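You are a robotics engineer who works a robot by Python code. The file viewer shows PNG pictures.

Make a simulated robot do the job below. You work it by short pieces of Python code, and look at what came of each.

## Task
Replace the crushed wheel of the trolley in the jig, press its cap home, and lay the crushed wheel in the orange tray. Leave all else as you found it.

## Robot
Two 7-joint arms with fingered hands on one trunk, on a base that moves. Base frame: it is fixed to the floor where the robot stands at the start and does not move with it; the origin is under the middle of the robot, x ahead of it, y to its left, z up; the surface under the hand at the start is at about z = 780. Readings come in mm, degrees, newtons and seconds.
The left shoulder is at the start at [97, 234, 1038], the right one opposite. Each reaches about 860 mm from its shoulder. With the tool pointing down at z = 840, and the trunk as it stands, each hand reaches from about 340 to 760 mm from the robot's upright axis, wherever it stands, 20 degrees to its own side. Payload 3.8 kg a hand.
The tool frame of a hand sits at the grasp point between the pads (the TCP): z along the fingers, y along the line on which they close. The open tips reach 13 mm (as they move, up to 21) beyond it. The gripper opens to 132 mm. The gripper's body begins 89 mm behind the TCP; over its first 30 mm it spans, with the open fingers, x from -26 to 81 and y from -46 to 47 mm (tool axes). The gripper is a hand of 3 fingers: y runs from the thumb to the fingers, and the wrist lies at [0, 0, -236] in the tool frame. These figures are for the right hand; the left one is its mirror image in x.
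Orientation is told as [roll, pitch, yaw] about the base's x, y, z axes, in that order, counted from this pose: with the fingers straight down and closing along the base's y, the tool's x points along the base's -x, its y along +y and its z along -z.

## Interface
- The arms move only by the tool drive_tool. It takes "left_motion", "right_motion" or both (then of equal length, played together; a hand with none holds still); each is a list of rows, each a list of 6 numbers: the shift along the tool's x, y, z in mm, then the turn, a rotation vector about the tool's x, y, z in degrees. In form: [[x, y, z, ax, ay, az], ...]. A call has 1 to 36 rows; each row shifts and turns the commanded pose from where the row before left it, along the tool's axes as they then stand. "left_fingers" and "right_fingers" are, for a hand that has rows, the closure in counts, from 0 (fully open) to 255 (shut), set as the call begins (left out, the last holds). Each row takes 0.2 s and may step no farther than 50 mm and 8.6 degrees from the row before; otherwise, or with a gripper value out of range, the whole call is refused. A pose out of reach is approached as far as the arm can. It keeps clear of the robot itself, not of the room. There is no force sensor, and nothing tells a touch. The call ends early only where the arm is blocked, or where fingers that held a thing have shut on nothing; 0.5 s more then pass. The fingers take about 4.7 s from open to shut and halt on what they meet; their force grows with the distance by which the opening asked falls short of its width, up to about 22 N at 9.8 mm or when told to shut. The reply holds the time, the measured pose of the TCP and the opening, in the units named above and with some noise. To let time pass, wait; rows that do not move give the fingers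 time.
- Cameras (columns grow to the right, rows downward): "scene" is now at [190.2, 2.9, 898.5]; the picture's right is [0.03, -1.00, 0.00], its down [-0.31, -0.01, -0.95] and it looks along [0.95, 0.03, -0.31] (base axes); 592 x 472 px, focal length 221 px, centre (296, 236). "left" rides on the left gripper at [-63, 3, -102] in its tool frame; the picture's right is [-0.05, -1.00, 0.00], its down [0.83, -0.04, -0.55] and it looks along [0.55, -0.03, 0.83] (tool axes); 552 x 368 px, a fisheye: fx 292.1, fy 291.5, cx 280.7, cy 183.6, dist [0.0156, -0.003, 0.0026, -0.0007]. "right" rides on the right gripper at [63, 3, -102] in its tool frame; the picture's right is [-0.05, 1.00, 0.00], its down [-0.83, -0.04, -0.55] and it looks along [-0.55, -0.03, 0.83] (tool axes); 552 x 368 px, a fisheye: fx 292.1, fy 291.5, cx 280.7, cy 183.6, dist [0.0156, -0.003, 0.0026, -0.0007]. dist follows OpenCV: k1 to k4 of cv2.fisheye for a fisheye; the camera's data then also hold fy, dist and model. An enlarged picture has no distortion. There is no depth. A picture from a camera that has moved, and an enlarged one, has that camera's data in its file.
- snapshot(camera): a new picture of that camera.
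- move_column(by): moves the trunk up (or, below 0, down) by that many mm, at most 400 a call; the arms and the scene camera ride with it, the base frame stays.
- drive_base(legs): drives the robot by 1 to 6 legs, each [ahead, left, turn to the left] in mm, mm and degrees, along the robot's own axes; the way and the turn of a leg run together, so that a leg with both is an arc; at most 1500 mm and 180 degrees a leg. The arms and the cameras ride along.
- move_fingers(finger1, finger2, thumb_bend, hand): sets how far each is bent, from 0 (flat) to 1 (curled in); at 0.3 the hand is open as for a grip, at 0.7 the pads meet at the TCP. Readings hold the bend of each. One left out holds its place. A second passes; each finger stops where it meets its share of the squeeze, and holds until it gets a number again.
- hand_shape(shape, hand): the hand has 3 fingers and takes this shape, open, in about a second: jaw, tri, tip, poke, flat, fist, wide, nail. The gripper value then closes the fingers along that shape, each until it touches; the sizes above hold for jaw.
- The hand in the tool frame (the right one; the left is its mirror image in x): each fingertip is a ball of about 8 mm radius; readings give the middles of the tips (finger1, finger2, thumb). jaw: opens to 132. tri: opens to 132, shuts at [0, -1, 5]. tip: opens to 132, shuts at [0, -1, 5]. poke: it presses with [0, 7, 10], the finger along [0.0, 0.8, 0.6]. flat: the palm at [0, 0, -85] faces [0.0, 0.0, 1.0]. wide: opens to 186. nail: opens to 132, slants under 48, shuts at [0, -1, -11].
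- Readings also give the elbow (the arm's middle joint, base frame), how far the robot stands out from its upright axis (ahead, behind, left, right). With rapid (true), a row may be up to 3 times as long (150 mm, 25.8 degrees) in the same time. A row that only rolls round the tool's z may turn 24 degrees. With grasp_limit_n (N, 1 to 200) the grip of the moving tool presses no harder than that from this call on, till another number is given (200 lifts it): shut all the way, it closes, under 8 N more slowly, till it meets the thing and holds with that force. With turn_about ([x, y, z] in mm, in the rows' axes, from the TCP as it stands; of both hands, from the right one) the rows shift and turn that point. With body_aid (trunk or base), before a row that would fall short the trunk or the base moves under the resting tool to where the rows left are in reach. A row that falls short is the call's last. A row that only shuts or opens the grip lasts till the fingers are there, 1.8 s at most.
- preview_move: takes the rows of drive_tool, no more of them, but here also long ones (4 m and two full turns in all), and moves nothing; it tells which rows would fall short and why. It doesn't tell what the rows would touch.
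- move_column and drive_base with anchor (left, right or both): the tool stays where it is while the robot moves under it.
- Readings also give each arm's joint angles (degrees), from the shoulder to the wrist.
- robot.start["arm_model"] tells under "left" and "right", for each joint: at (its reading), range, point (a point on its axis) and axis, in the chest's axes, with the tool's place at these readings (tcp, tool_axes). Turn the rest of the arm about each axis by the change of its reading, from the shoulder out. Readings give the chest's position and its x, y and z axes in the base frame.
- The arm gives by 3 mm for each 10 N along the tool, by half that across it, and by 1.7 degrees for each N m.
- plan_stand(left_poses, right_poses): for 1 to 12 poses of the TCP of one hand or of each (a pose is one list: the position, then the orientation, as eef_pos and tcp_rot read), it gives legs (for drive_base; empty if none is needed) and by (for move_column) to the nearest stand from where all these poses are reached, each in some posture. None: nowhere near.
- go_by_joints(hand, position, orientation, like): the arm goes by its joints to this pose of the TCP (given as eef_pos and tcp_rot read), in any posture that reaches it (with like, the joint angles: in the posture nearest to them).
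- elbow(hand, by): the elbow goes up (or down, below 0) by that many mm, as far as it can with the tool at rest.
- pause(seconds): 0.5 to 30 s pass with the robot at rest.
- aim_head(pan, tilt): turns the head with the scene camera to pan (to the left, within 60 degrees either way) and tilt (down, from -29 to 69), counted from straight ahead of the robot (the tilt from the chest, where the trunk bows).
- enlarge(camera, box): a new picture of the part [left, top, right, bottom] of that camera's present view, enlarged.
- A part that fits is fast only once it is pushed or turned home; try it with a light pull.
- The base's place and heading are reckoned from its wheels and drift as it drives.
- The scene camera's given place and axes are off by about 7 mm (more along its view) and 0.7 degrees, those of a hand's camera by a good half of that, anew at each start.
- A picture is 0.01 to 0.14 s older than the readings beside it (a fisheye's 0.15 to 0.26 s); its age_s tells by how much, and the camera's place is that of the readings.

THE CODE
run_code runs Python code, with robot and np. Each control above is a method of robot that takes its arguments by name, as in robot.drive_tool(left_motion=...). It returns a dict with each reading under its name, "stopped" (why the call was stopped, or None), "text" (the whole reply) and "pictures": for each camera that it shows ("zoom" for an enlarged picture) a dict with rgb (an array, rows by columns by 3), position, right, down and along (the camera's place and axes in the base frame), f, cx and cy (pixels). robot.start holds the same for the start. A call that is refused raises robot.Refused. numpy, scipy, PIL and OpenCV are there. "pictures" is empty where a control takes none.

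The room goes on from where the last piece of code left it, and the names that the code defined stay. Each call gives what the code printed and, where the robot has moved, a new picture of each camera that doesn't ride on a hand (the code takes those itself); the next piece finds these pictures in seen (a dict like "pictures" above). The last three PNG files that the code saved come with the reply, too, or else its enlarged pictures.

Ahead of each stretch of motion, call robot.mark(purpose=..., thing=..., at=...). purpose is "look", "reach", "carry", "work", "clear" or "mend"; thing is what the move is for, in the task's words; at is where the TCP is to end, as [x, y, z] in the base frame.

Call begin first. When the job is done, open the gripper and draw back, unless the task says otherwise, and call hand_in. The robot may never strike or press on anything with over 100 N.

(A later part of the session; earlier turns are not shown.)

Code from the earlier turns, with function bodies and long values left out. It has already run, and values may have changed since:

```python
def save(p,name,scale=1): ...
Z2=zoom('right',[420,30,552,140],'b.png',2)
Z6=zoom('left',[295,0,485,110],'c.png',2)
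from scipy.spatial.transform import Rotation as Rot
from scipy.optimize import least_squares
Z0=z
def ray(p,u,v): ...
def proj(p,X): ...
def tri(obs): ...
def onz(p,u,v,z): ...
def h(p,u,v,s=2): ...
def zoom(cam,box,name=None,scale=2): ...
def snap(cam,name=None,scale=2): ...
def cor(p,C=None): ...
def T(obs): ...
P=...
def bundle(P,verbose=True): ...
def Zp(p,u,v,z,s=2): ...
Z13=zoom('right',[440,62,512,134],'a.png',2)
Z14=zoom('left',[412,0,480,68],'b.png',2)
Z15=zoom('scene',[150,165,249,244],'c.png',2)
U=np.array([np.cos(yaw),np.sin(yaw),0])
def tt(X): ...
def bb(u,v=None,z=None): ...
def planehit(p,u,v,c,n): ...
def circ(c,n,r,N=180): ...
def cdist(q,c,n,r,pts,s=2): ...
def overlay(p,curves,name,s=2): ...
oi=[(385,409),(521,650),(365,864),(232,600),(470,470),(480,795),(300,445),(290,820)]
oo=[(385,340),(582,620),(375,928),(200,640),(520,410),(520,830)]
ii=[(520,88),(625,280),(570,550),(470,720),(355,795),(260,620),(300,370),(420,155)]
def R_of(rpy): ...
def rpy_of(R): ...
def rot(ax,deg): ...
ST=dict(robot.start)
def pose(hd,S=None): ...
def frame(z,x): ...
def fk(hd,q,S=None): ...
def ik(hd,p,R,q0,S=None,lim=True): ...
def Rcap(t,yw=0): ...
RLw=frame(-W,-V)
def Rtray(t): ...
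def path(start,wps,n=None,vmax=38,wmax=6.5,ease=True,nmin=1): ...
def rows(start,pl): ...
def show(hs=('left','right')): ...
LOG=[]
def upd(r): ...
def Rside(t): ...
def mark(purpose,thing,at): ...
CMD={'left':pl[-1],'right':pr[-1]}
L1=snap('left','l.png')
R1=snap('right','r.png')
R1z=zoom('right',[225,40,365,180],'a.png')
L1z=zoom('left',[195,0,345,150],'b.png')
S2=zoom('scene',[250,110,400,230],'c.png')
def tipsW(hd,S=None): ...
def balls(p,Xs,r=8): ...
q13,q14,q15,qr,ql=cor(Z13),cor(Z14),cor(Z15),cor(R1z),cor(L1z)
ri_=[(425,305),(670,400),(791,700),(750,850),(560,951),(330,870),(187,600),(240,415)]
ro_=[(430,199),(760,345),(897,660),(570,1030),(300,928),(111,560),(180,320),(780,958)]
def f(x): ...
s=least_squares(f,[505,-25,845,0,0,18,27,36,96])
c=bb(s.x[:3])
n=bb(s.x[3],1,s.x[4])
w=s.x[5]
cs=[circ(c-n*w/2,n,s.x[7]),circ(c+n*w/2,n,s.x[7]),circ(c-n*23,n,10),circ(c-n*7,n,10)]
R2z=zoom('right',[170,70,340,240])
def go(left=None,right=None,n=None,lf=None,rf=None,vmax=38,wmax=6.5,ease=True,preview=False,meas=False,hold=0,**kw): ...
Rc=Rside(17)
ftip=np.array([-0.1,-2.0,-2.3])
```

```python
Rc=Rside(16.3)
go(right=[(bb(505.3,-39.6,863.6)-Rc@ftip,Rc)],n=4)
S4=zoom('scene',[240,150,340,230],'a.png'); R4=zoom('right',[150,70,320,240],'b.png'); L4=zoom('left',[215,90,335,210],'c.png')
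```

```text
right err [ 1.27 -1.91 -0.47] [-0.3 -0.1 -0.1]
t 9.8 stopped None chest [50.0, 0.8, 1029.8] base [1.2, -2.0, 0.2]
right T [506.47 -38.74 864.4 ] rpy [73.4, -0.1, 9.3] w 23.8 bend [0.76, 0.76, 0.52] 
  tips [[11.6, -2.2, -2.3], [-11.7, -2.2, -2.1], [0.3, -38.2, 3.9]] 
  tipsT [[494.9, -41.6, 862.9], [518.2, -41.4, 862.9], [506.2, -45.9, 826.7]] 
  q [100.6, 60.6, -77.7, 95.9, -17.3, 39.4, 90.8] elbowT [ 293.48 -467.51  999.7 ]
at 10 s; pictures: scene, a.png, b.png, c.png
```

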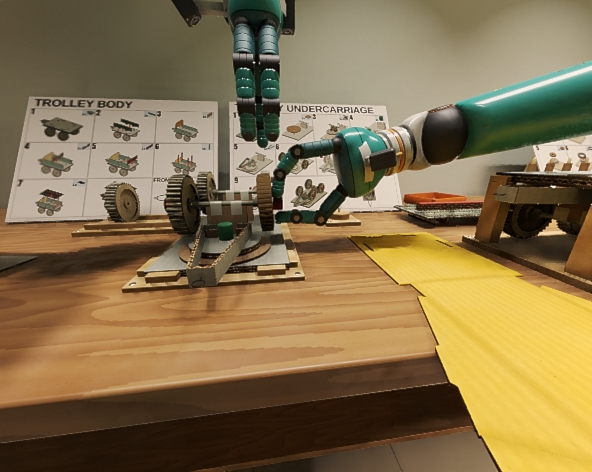

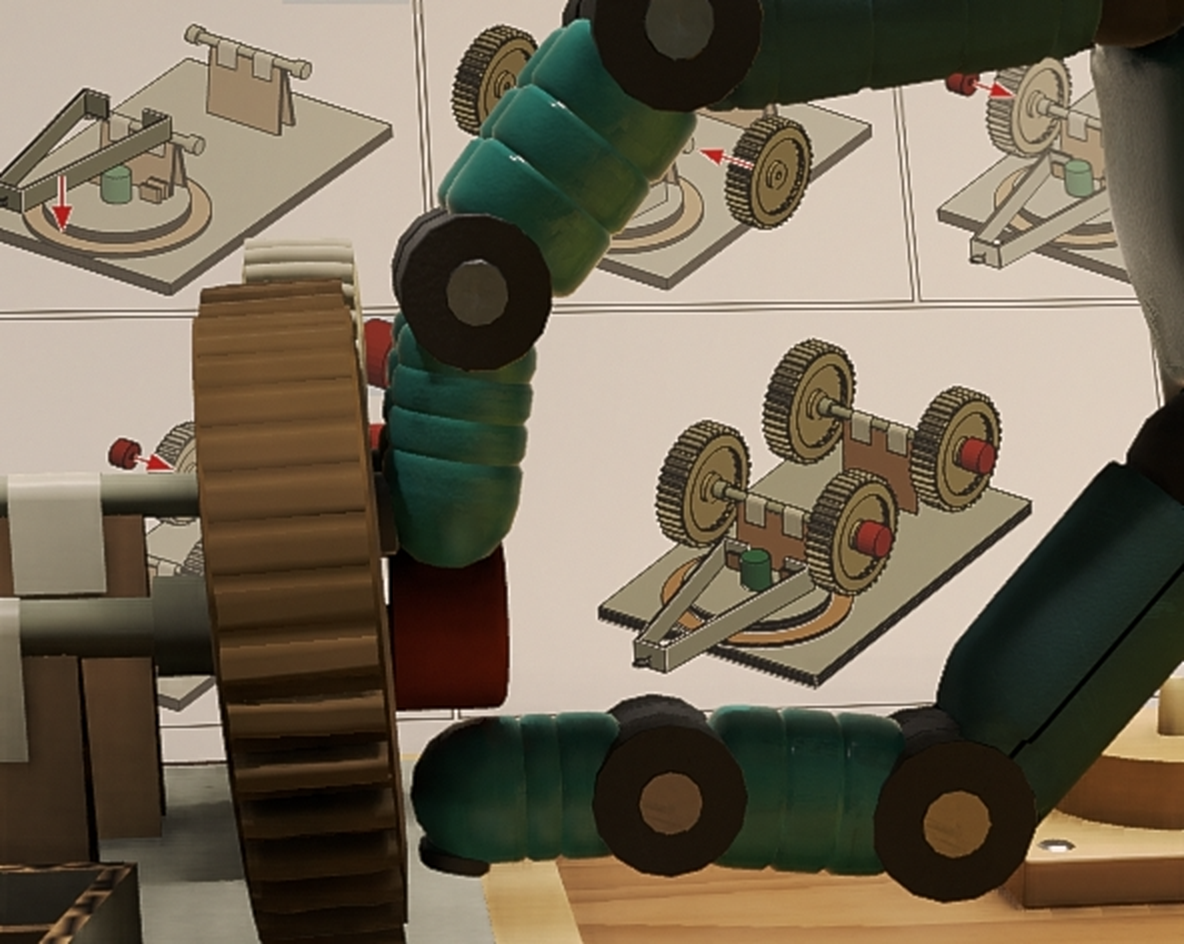

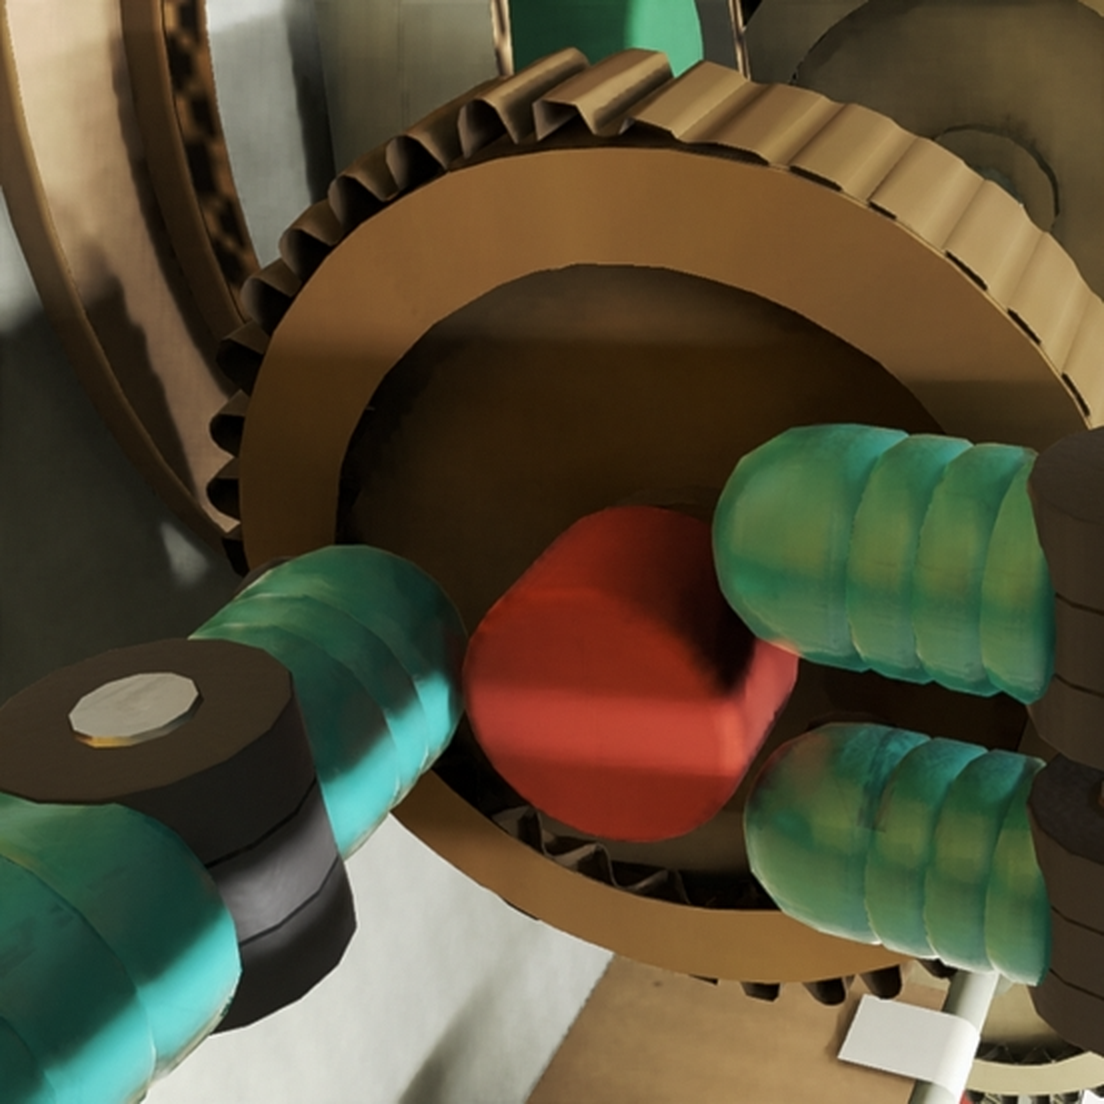

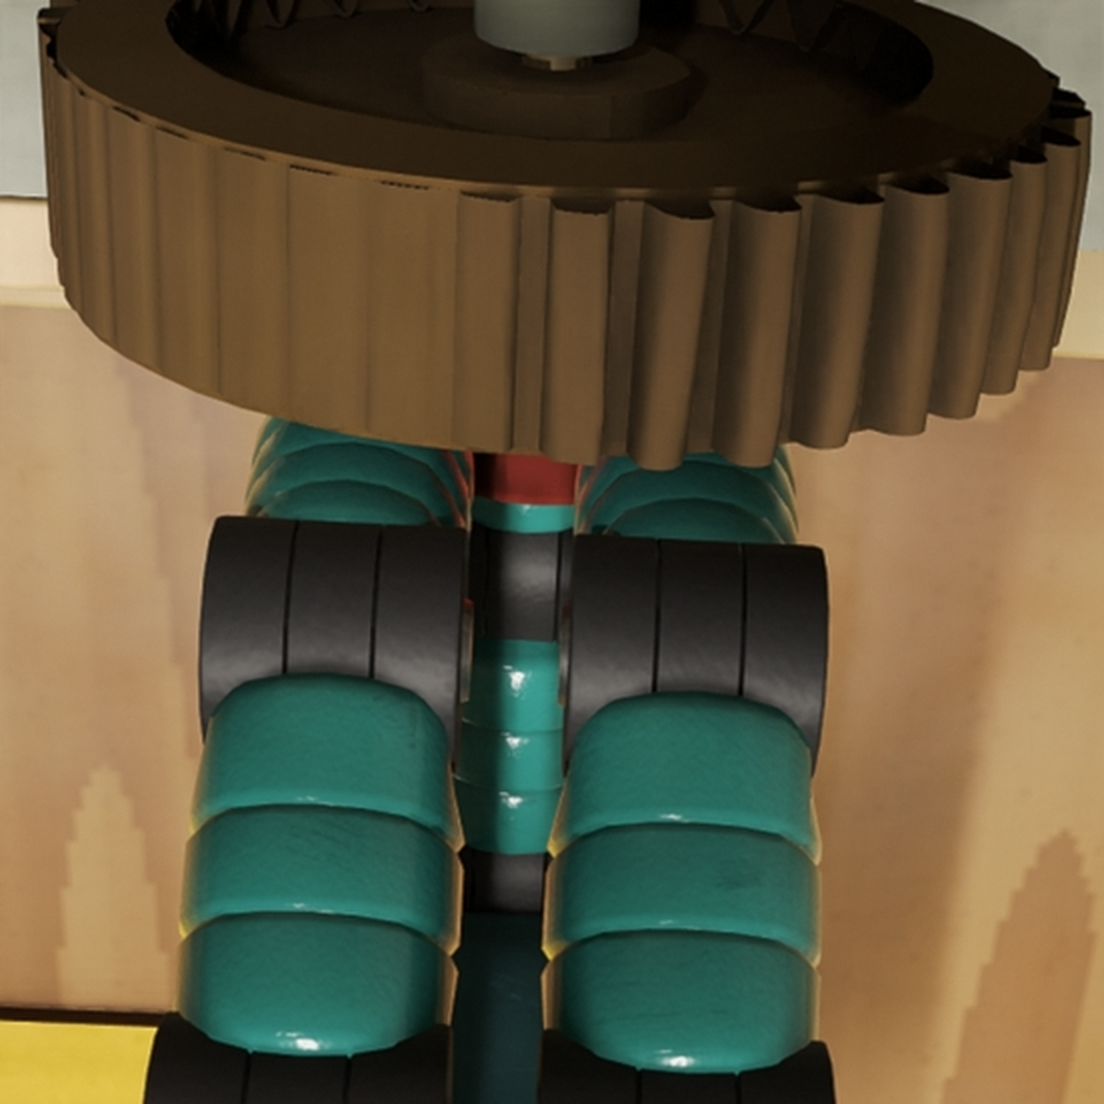

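```python
def sh(hd,du=0,dv=0,dz=0): return (CMD[hd][0]+bb(du,dv,dz),CMD[hd][1])
go(right=[sh('right',0.3,0,-1.1)],n=1)
upd(robot.move_fingers(finger1=0.785,finger2=0.785,thumb_bend=0.60,hand='right')); show(['right'])
S5=zoom('scene',[240,150,340,230],'a.png'); R5=zoom('right',[150,70,320,240],'b.png'); L5=zoom('left',[215,90,335,210],'c.png')
```

```text
right err [ 0.35 -2.62  0.03] [-0.3  0.  -0.1]
t 10.5 stopped None chest [50.0, 0.8, 1029.8] base [1.2, -2.0, 0.2]
right T [505.85 -39.45 863.8 ] rpy [73.4, 0.0, 9.3] w 23.8 bend [0.76, 0.76, 0.52] 
  tips [[11.6, -2.2, -2.3], [-11.7, -2.2, -2.1], [0.3, -38.2, 3.9]] 
  tipsT [[494.2, -42.3, 862.3], [517.5, -42.1, 862.3], [505.5, -46.6, 826.1]] 
  q [100.4, 60.5, -77.6, 95.9, -17.3, 39.4, 90.7] elbowT [ 295.88 -465.88  999.1 ]
t 11.5 stopped None chest [50.0, 0.8, 1029.8] base [1.2, -2.0, 0.2]
right T [505.77 -39.33 863.8 ] rpy [73.4, 0.0, 9.3] w 16.9 bend [0.76, 0.76, 0.59] 
  tips [[12.1, -1.9, -2.5], [-12.0, -0.2, -2.2], [-0.3, -30.7, 6.3]] 
  tipsT [[493.7, -42.3, 862.7], [517.8, -41.5, 864.2], [506.1, -42.1, 832.6]] 
  q [100.4, 60.5, -77.6, 95.8, -17.3, 39.4, 90.7] elbowT [ 295.88 -465.88  999.1 ]
at 12 s; pictures: scene, a.png, b.png, c.png
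```

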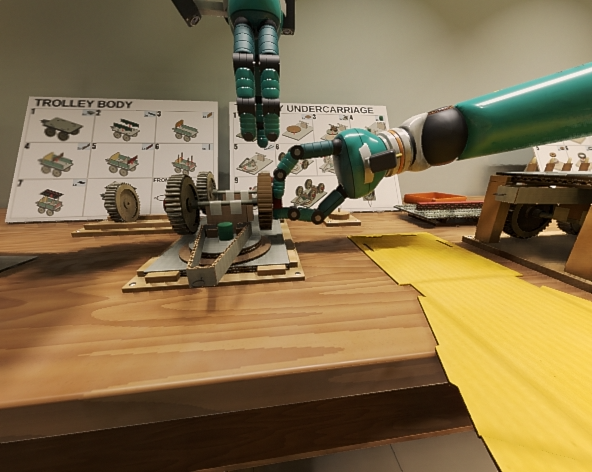

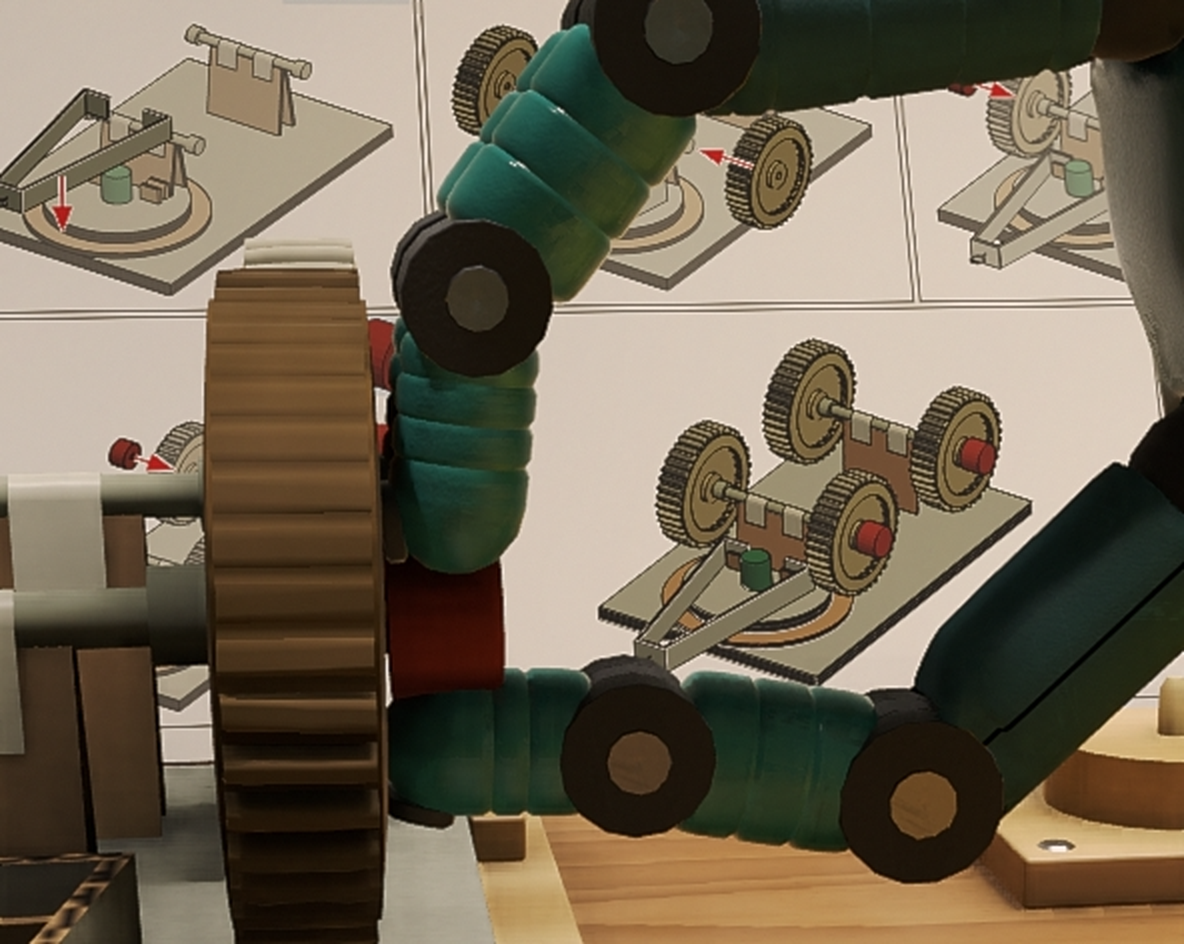

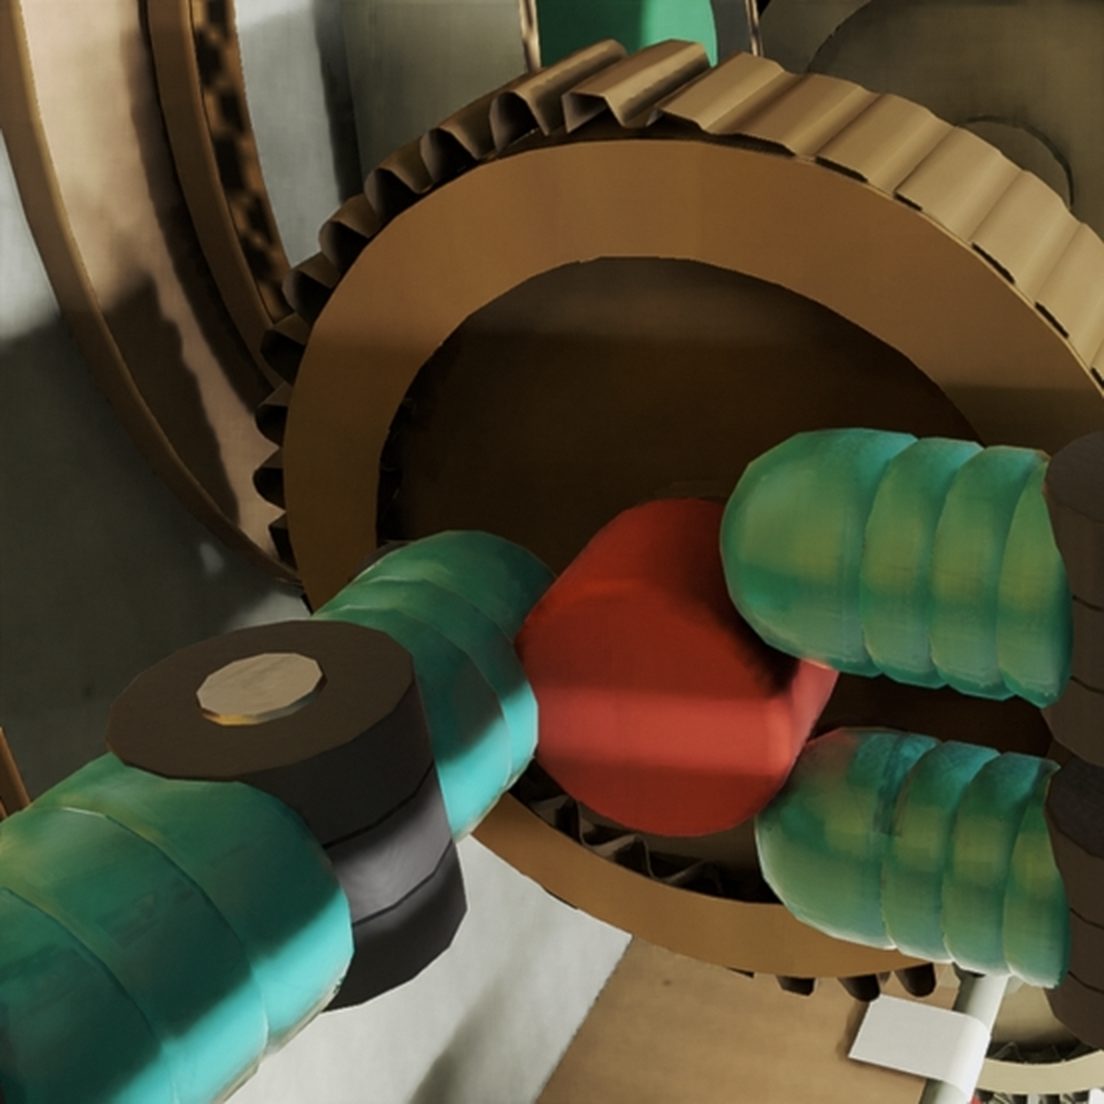

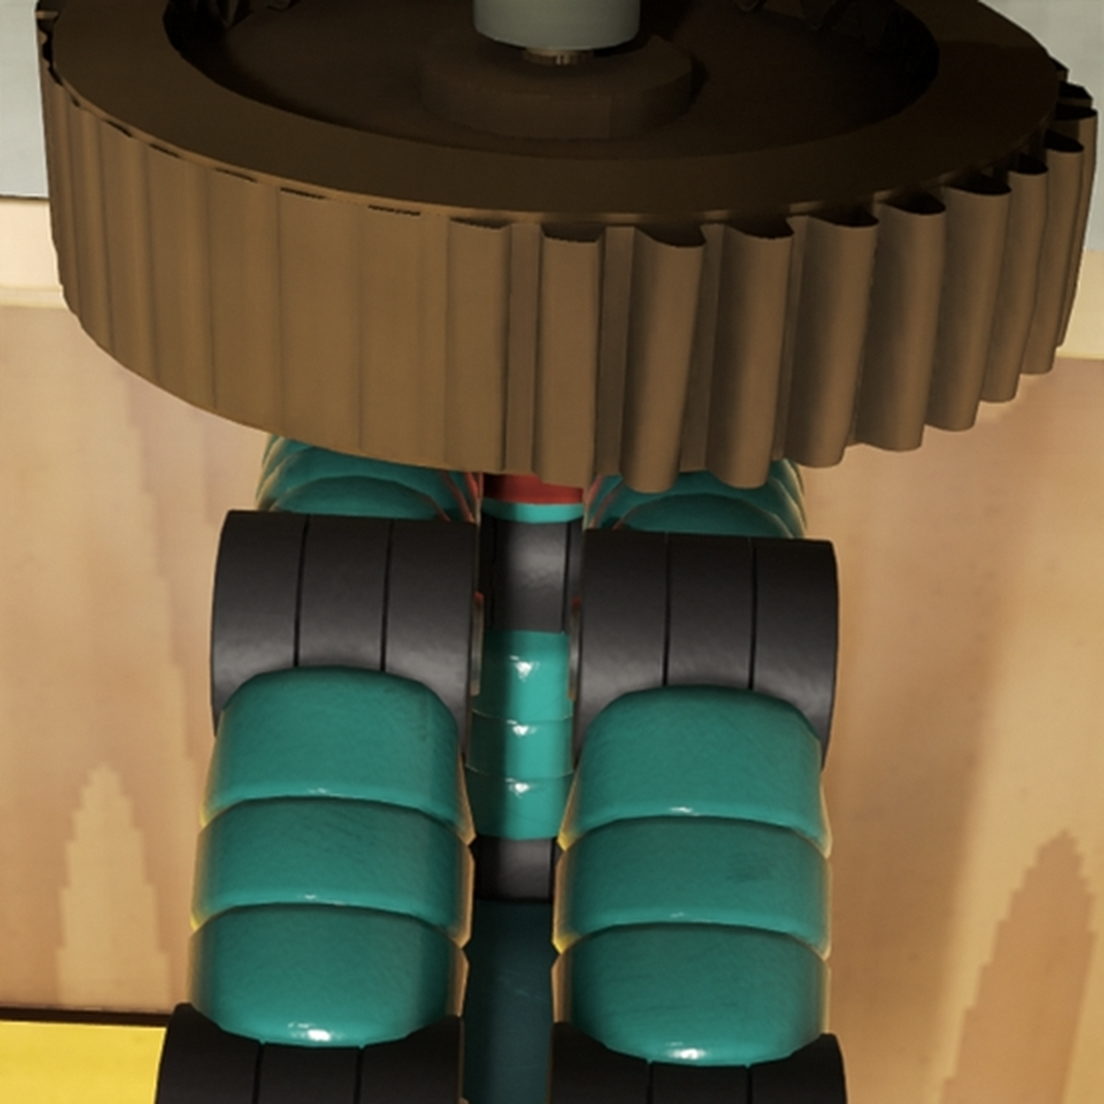

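```python
S6=zoom('scene',[160,0,410,200],'a.png')
def onu(p,u,v,uu,s=2): return tt(planehit(cor(p),u/s,v/s,bb(uu,0,0),U))
Sx=snap('scene')
for nm,uv in dict(cam2a=(281,36),cam2b=(294,37),kn=(297,143),link=(320,141),body=(355,128),palm=(255,30),cam1=(195,27)).items(): print(nm,onu(Sx,*uv,505,1))
CMD['left']=(pose('left')[0],RLw)
go(left=[(bb(505.8,-26.8,853.5),RLw)],vmax=20,preview=True)
```

```text
cam2a [ 505.    -49.45 1032.97]
cam2b [ 505.    -63.85 1032.97]
kn [505.   -68.21 924.5 ]
link [505.   -97.9  927.36]
body [ 505.   -143.05  943.51]
palm [ 505.    -21.45 1036.45]
cam1 [ 505.     40.55 1034.97]
6 every row is in reach
left fingertips at the last pose, as now bent (base frame): [[441.0, 56.0, 849.0], [445.0, 33.0, 849.0], [563.0, 64.0, 850.0]]
at 12 s; pictures: scene, a.png
```

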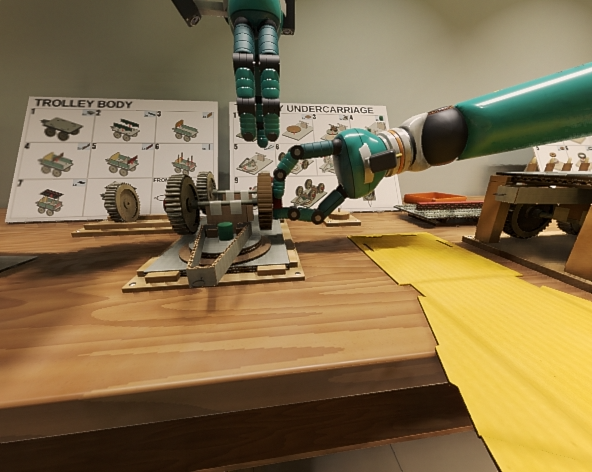

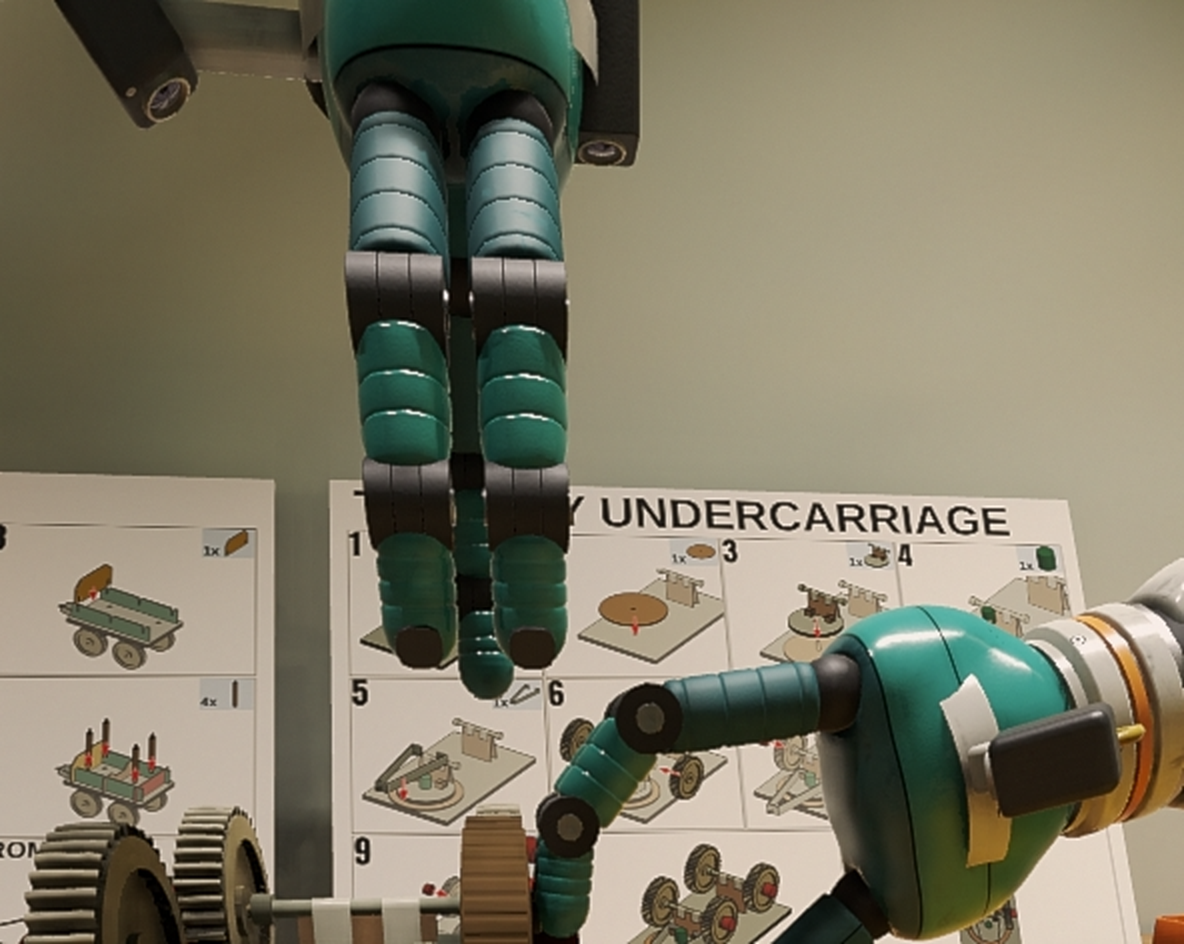

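```python
mark('reach','crushed wheel',bb(505.8,-26.8,853.5))
go(left=[(bb(505.8,-26.8,853.5),RLw)],vmax=20,lf=72)
S7=zoom('scene',[215,150,325,238],'a.png'); R7=snap('right','b.png'); L7=snap('left','c.png')
```

```text
left err [-2.36 -2.72  2.7 ] [-0.2 -0.1 -0.2]
t 13.1 stopped None chest [50.0, 0.8, 1030.2] base [1.2, -2.0, 0.2]
left T [503.44 -29.52 856.2 ] rpy [-0.1, 0.2, 99.2] w 92.9 bend [0.42, 0.42, 0.42] 
  tips [[-11.9, 55.0, 5.5], [11.9, 54.7, 5.6], [-0.3, -56.4, 3.5]] 
  tipsT [[448.5, -17.4, 850.6], [448.7, -41.2, 850.5], [559.8, -29.4, 852.8]] 
  q [128.2, 51.9, -84.8, 99.9, -77.2, 84.3, 84.2] elbowT [ 447.65  261.7  1118.7 ]
at 13 s; pictures: scene, a.png, b.png, c.png
```

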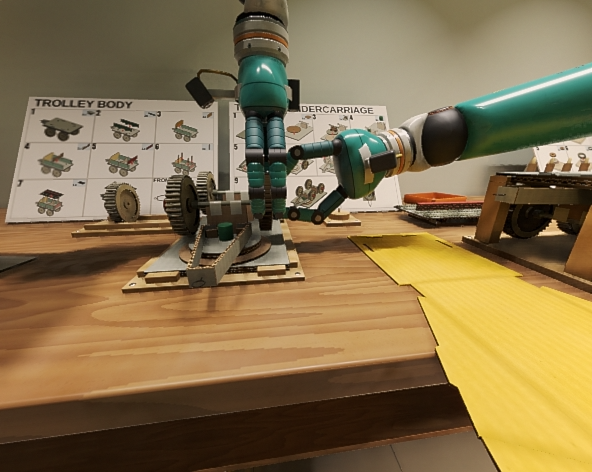

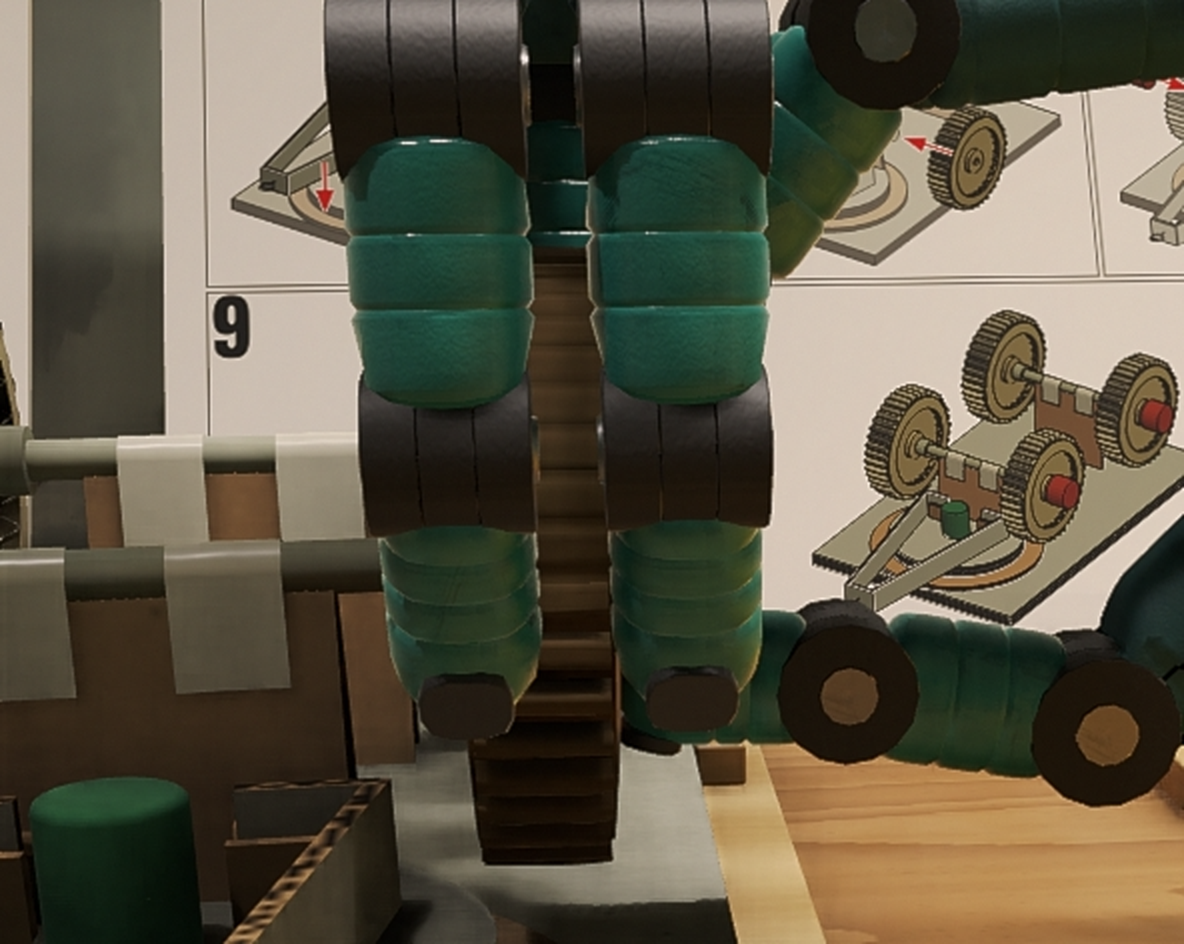

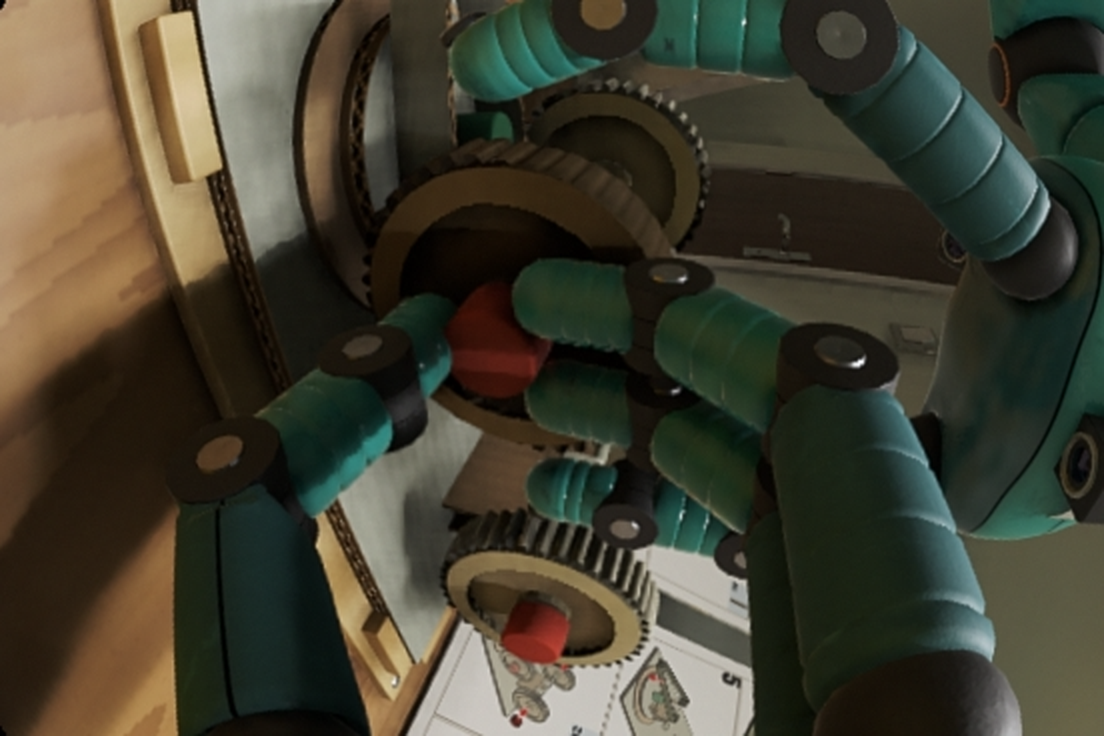

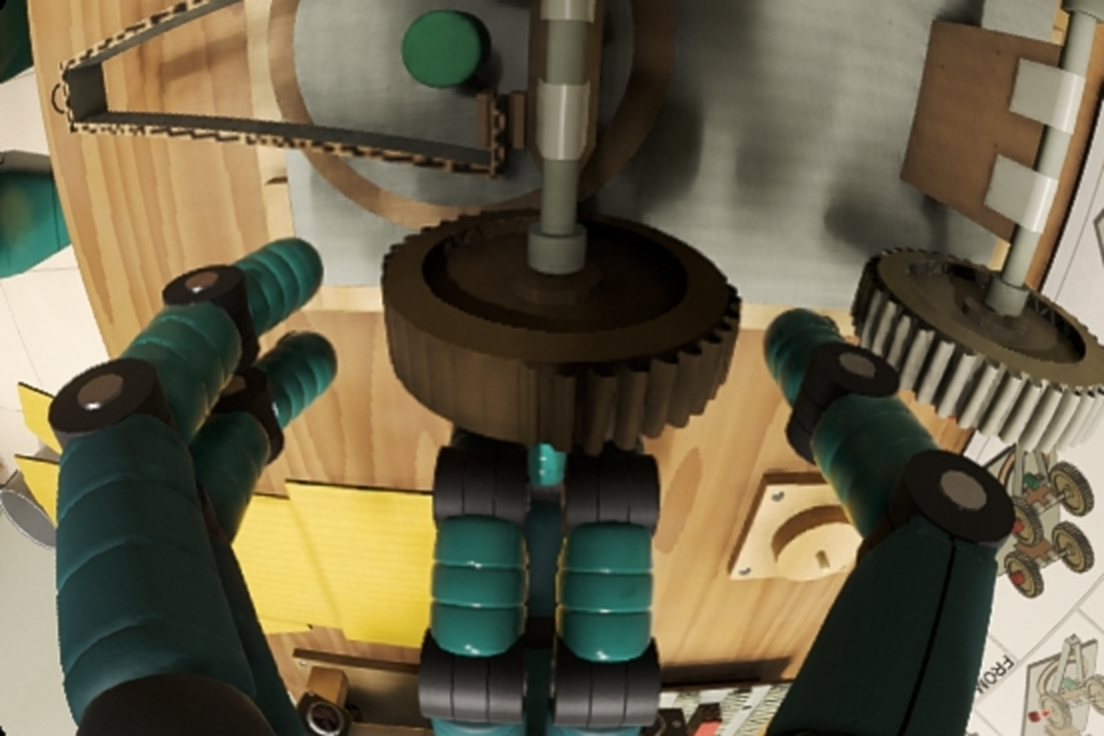

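```python
CMD['left']=(CMD['left'][0]+[0,0,2.6],RLw)
go(left=[sh('left',1.6,2.2,-3.0)],n=2,hold=1,lf=84)
S7=zoom('scene',[215,150,325,238],'a.png'); R7=snap('right','b.png'); L7=snap('left','c.png')
```

```text
left err [-2.72 -1.07 -1.4 ] [-0.2 -0.1 -0.2]
t 14.1 stopped None chest [50.0, 0.8, 1030.2] base [1.2, -2.0, 0.2]
left T [504.68 -25.67 851.7 ] rpy [-0.1, 0.2, 99.2] w 86.1 bend [0.44, 0.44, 0.43] 
  tips [[-12.2, 51.6, 5.2], [11.7, 52.4, 4.8], [0.0, -52.9, 4.2]] 
  tipsT [[453.1, -13.3, 846.4], [452.3, -37.2, 846.8], [557.6, -25.9, 847.6]] 
  q [127.7, 52.4, -85.0, 100.2, -77.5, 84.0, 83.9] elbowT [ 446.02  265.92 1112.3 ]
at 14 s; pictures: scene, a.png, b.png, c.png
```

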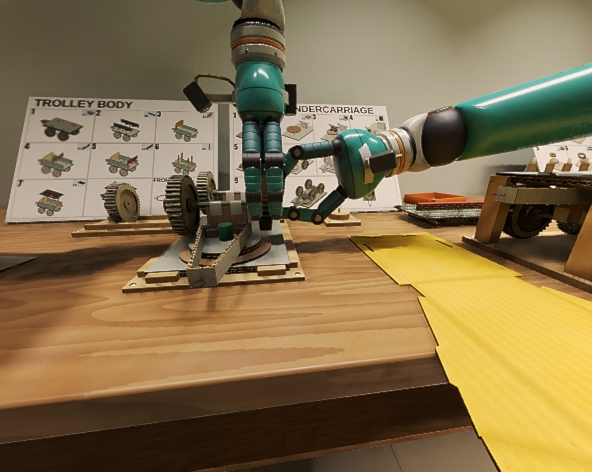

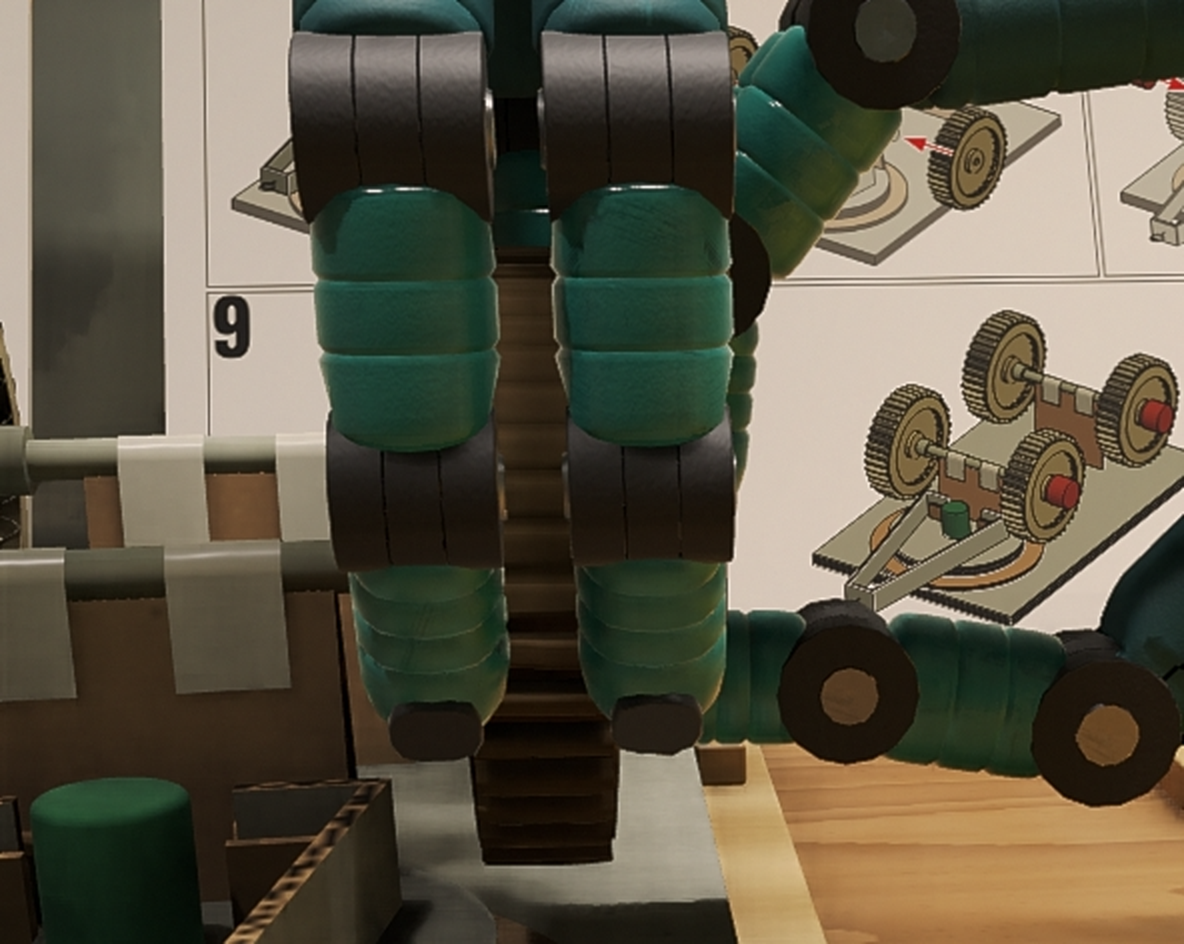

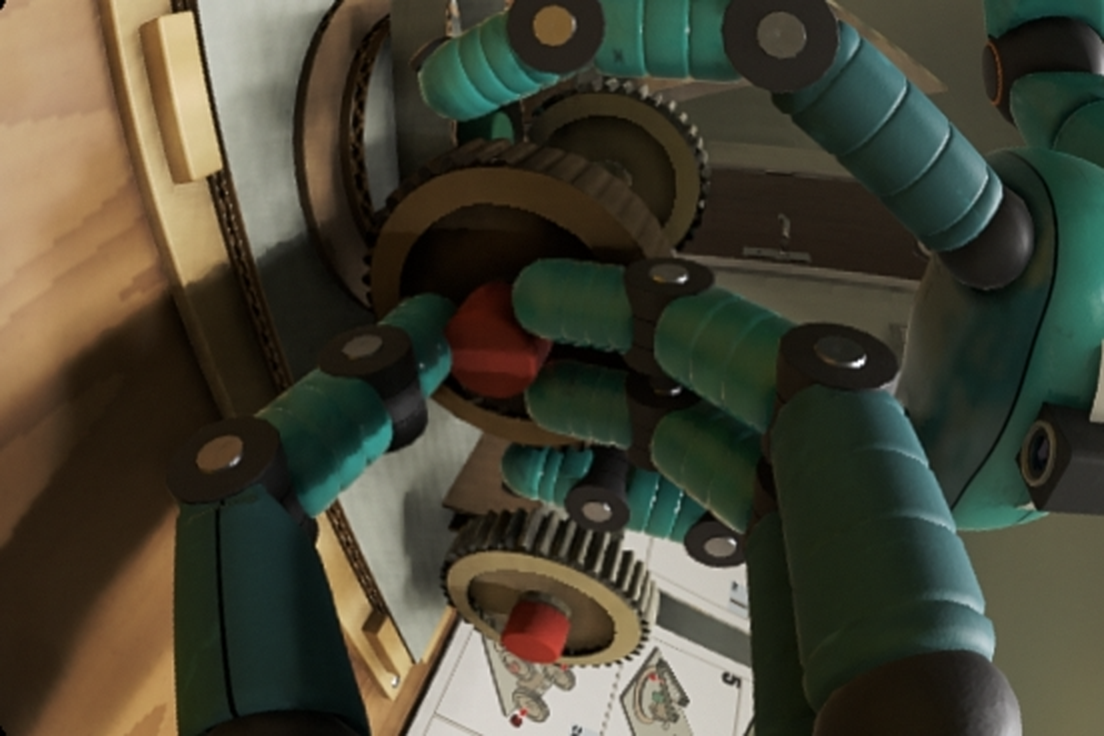

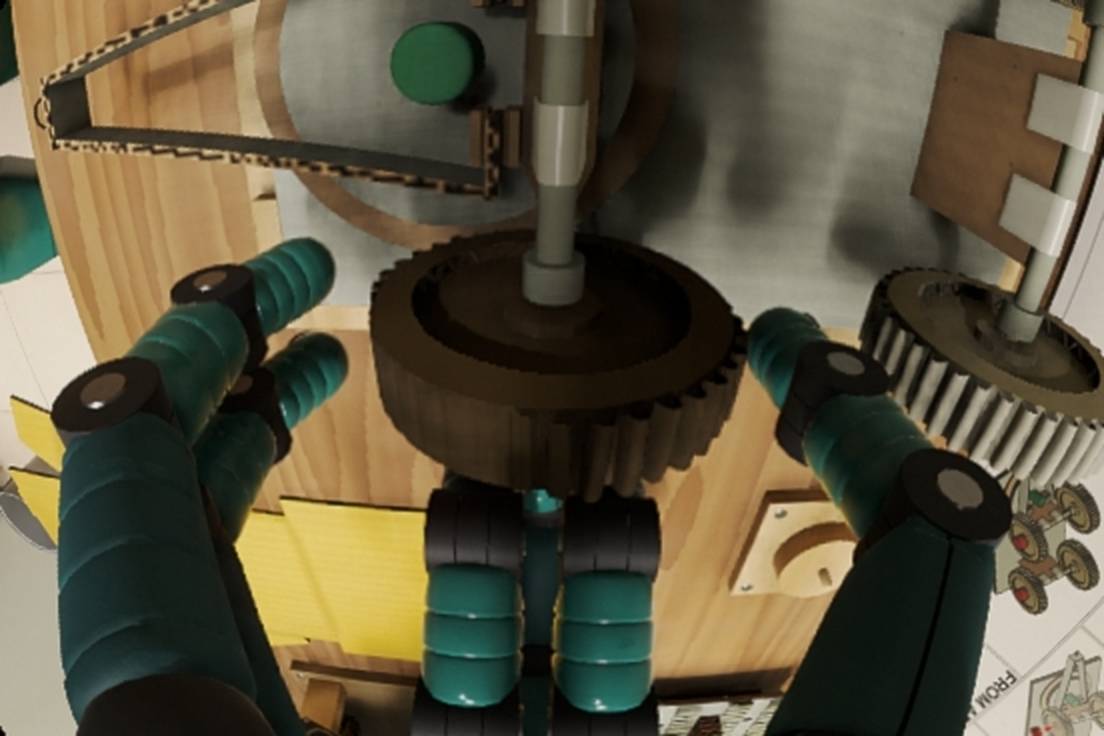

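```python
go(left=[sh('left',1.2,0,0.8)],n=1,hold=1,lf=255,grasp_limit_n=16)
S8=zoom('scene',[215,150,325,238],'a.png'); R8=snap('right','b.png'); L8=zoom('left',[150,60,410,320],'c.png')
```

```text
left err [-3.83 -0.58 -0.4 ] [-0.2  0.  -0.2]
t 15.0 stopped None chest [50.0, 0.8, 1030.2] base [1.2, -2.0, 0.2]
left T [504.77 -25.18 853.5 ] rpy [0.0, 0.2, 99.2] w 75.1 bend [0.48, 0.49, 0.47] 
  tips [[-12.3, 45.2, 5.7], [12.0, 42.9, 4.8], [0.0, -48.0, 4.1]] 
  tipsT [[459.6, -12.7, 847.8], [461.8, -37.0, 848.7], [552.8, -25.4, 849.4]] 
  q [127.8, 52.3, -84.9, 99.9, -77.4, 84.1, 83.8] elbowT [ 446.02  265.92 1112.3 ]
at 15 s; pictures: scene, a.png, b.png, c.png
```

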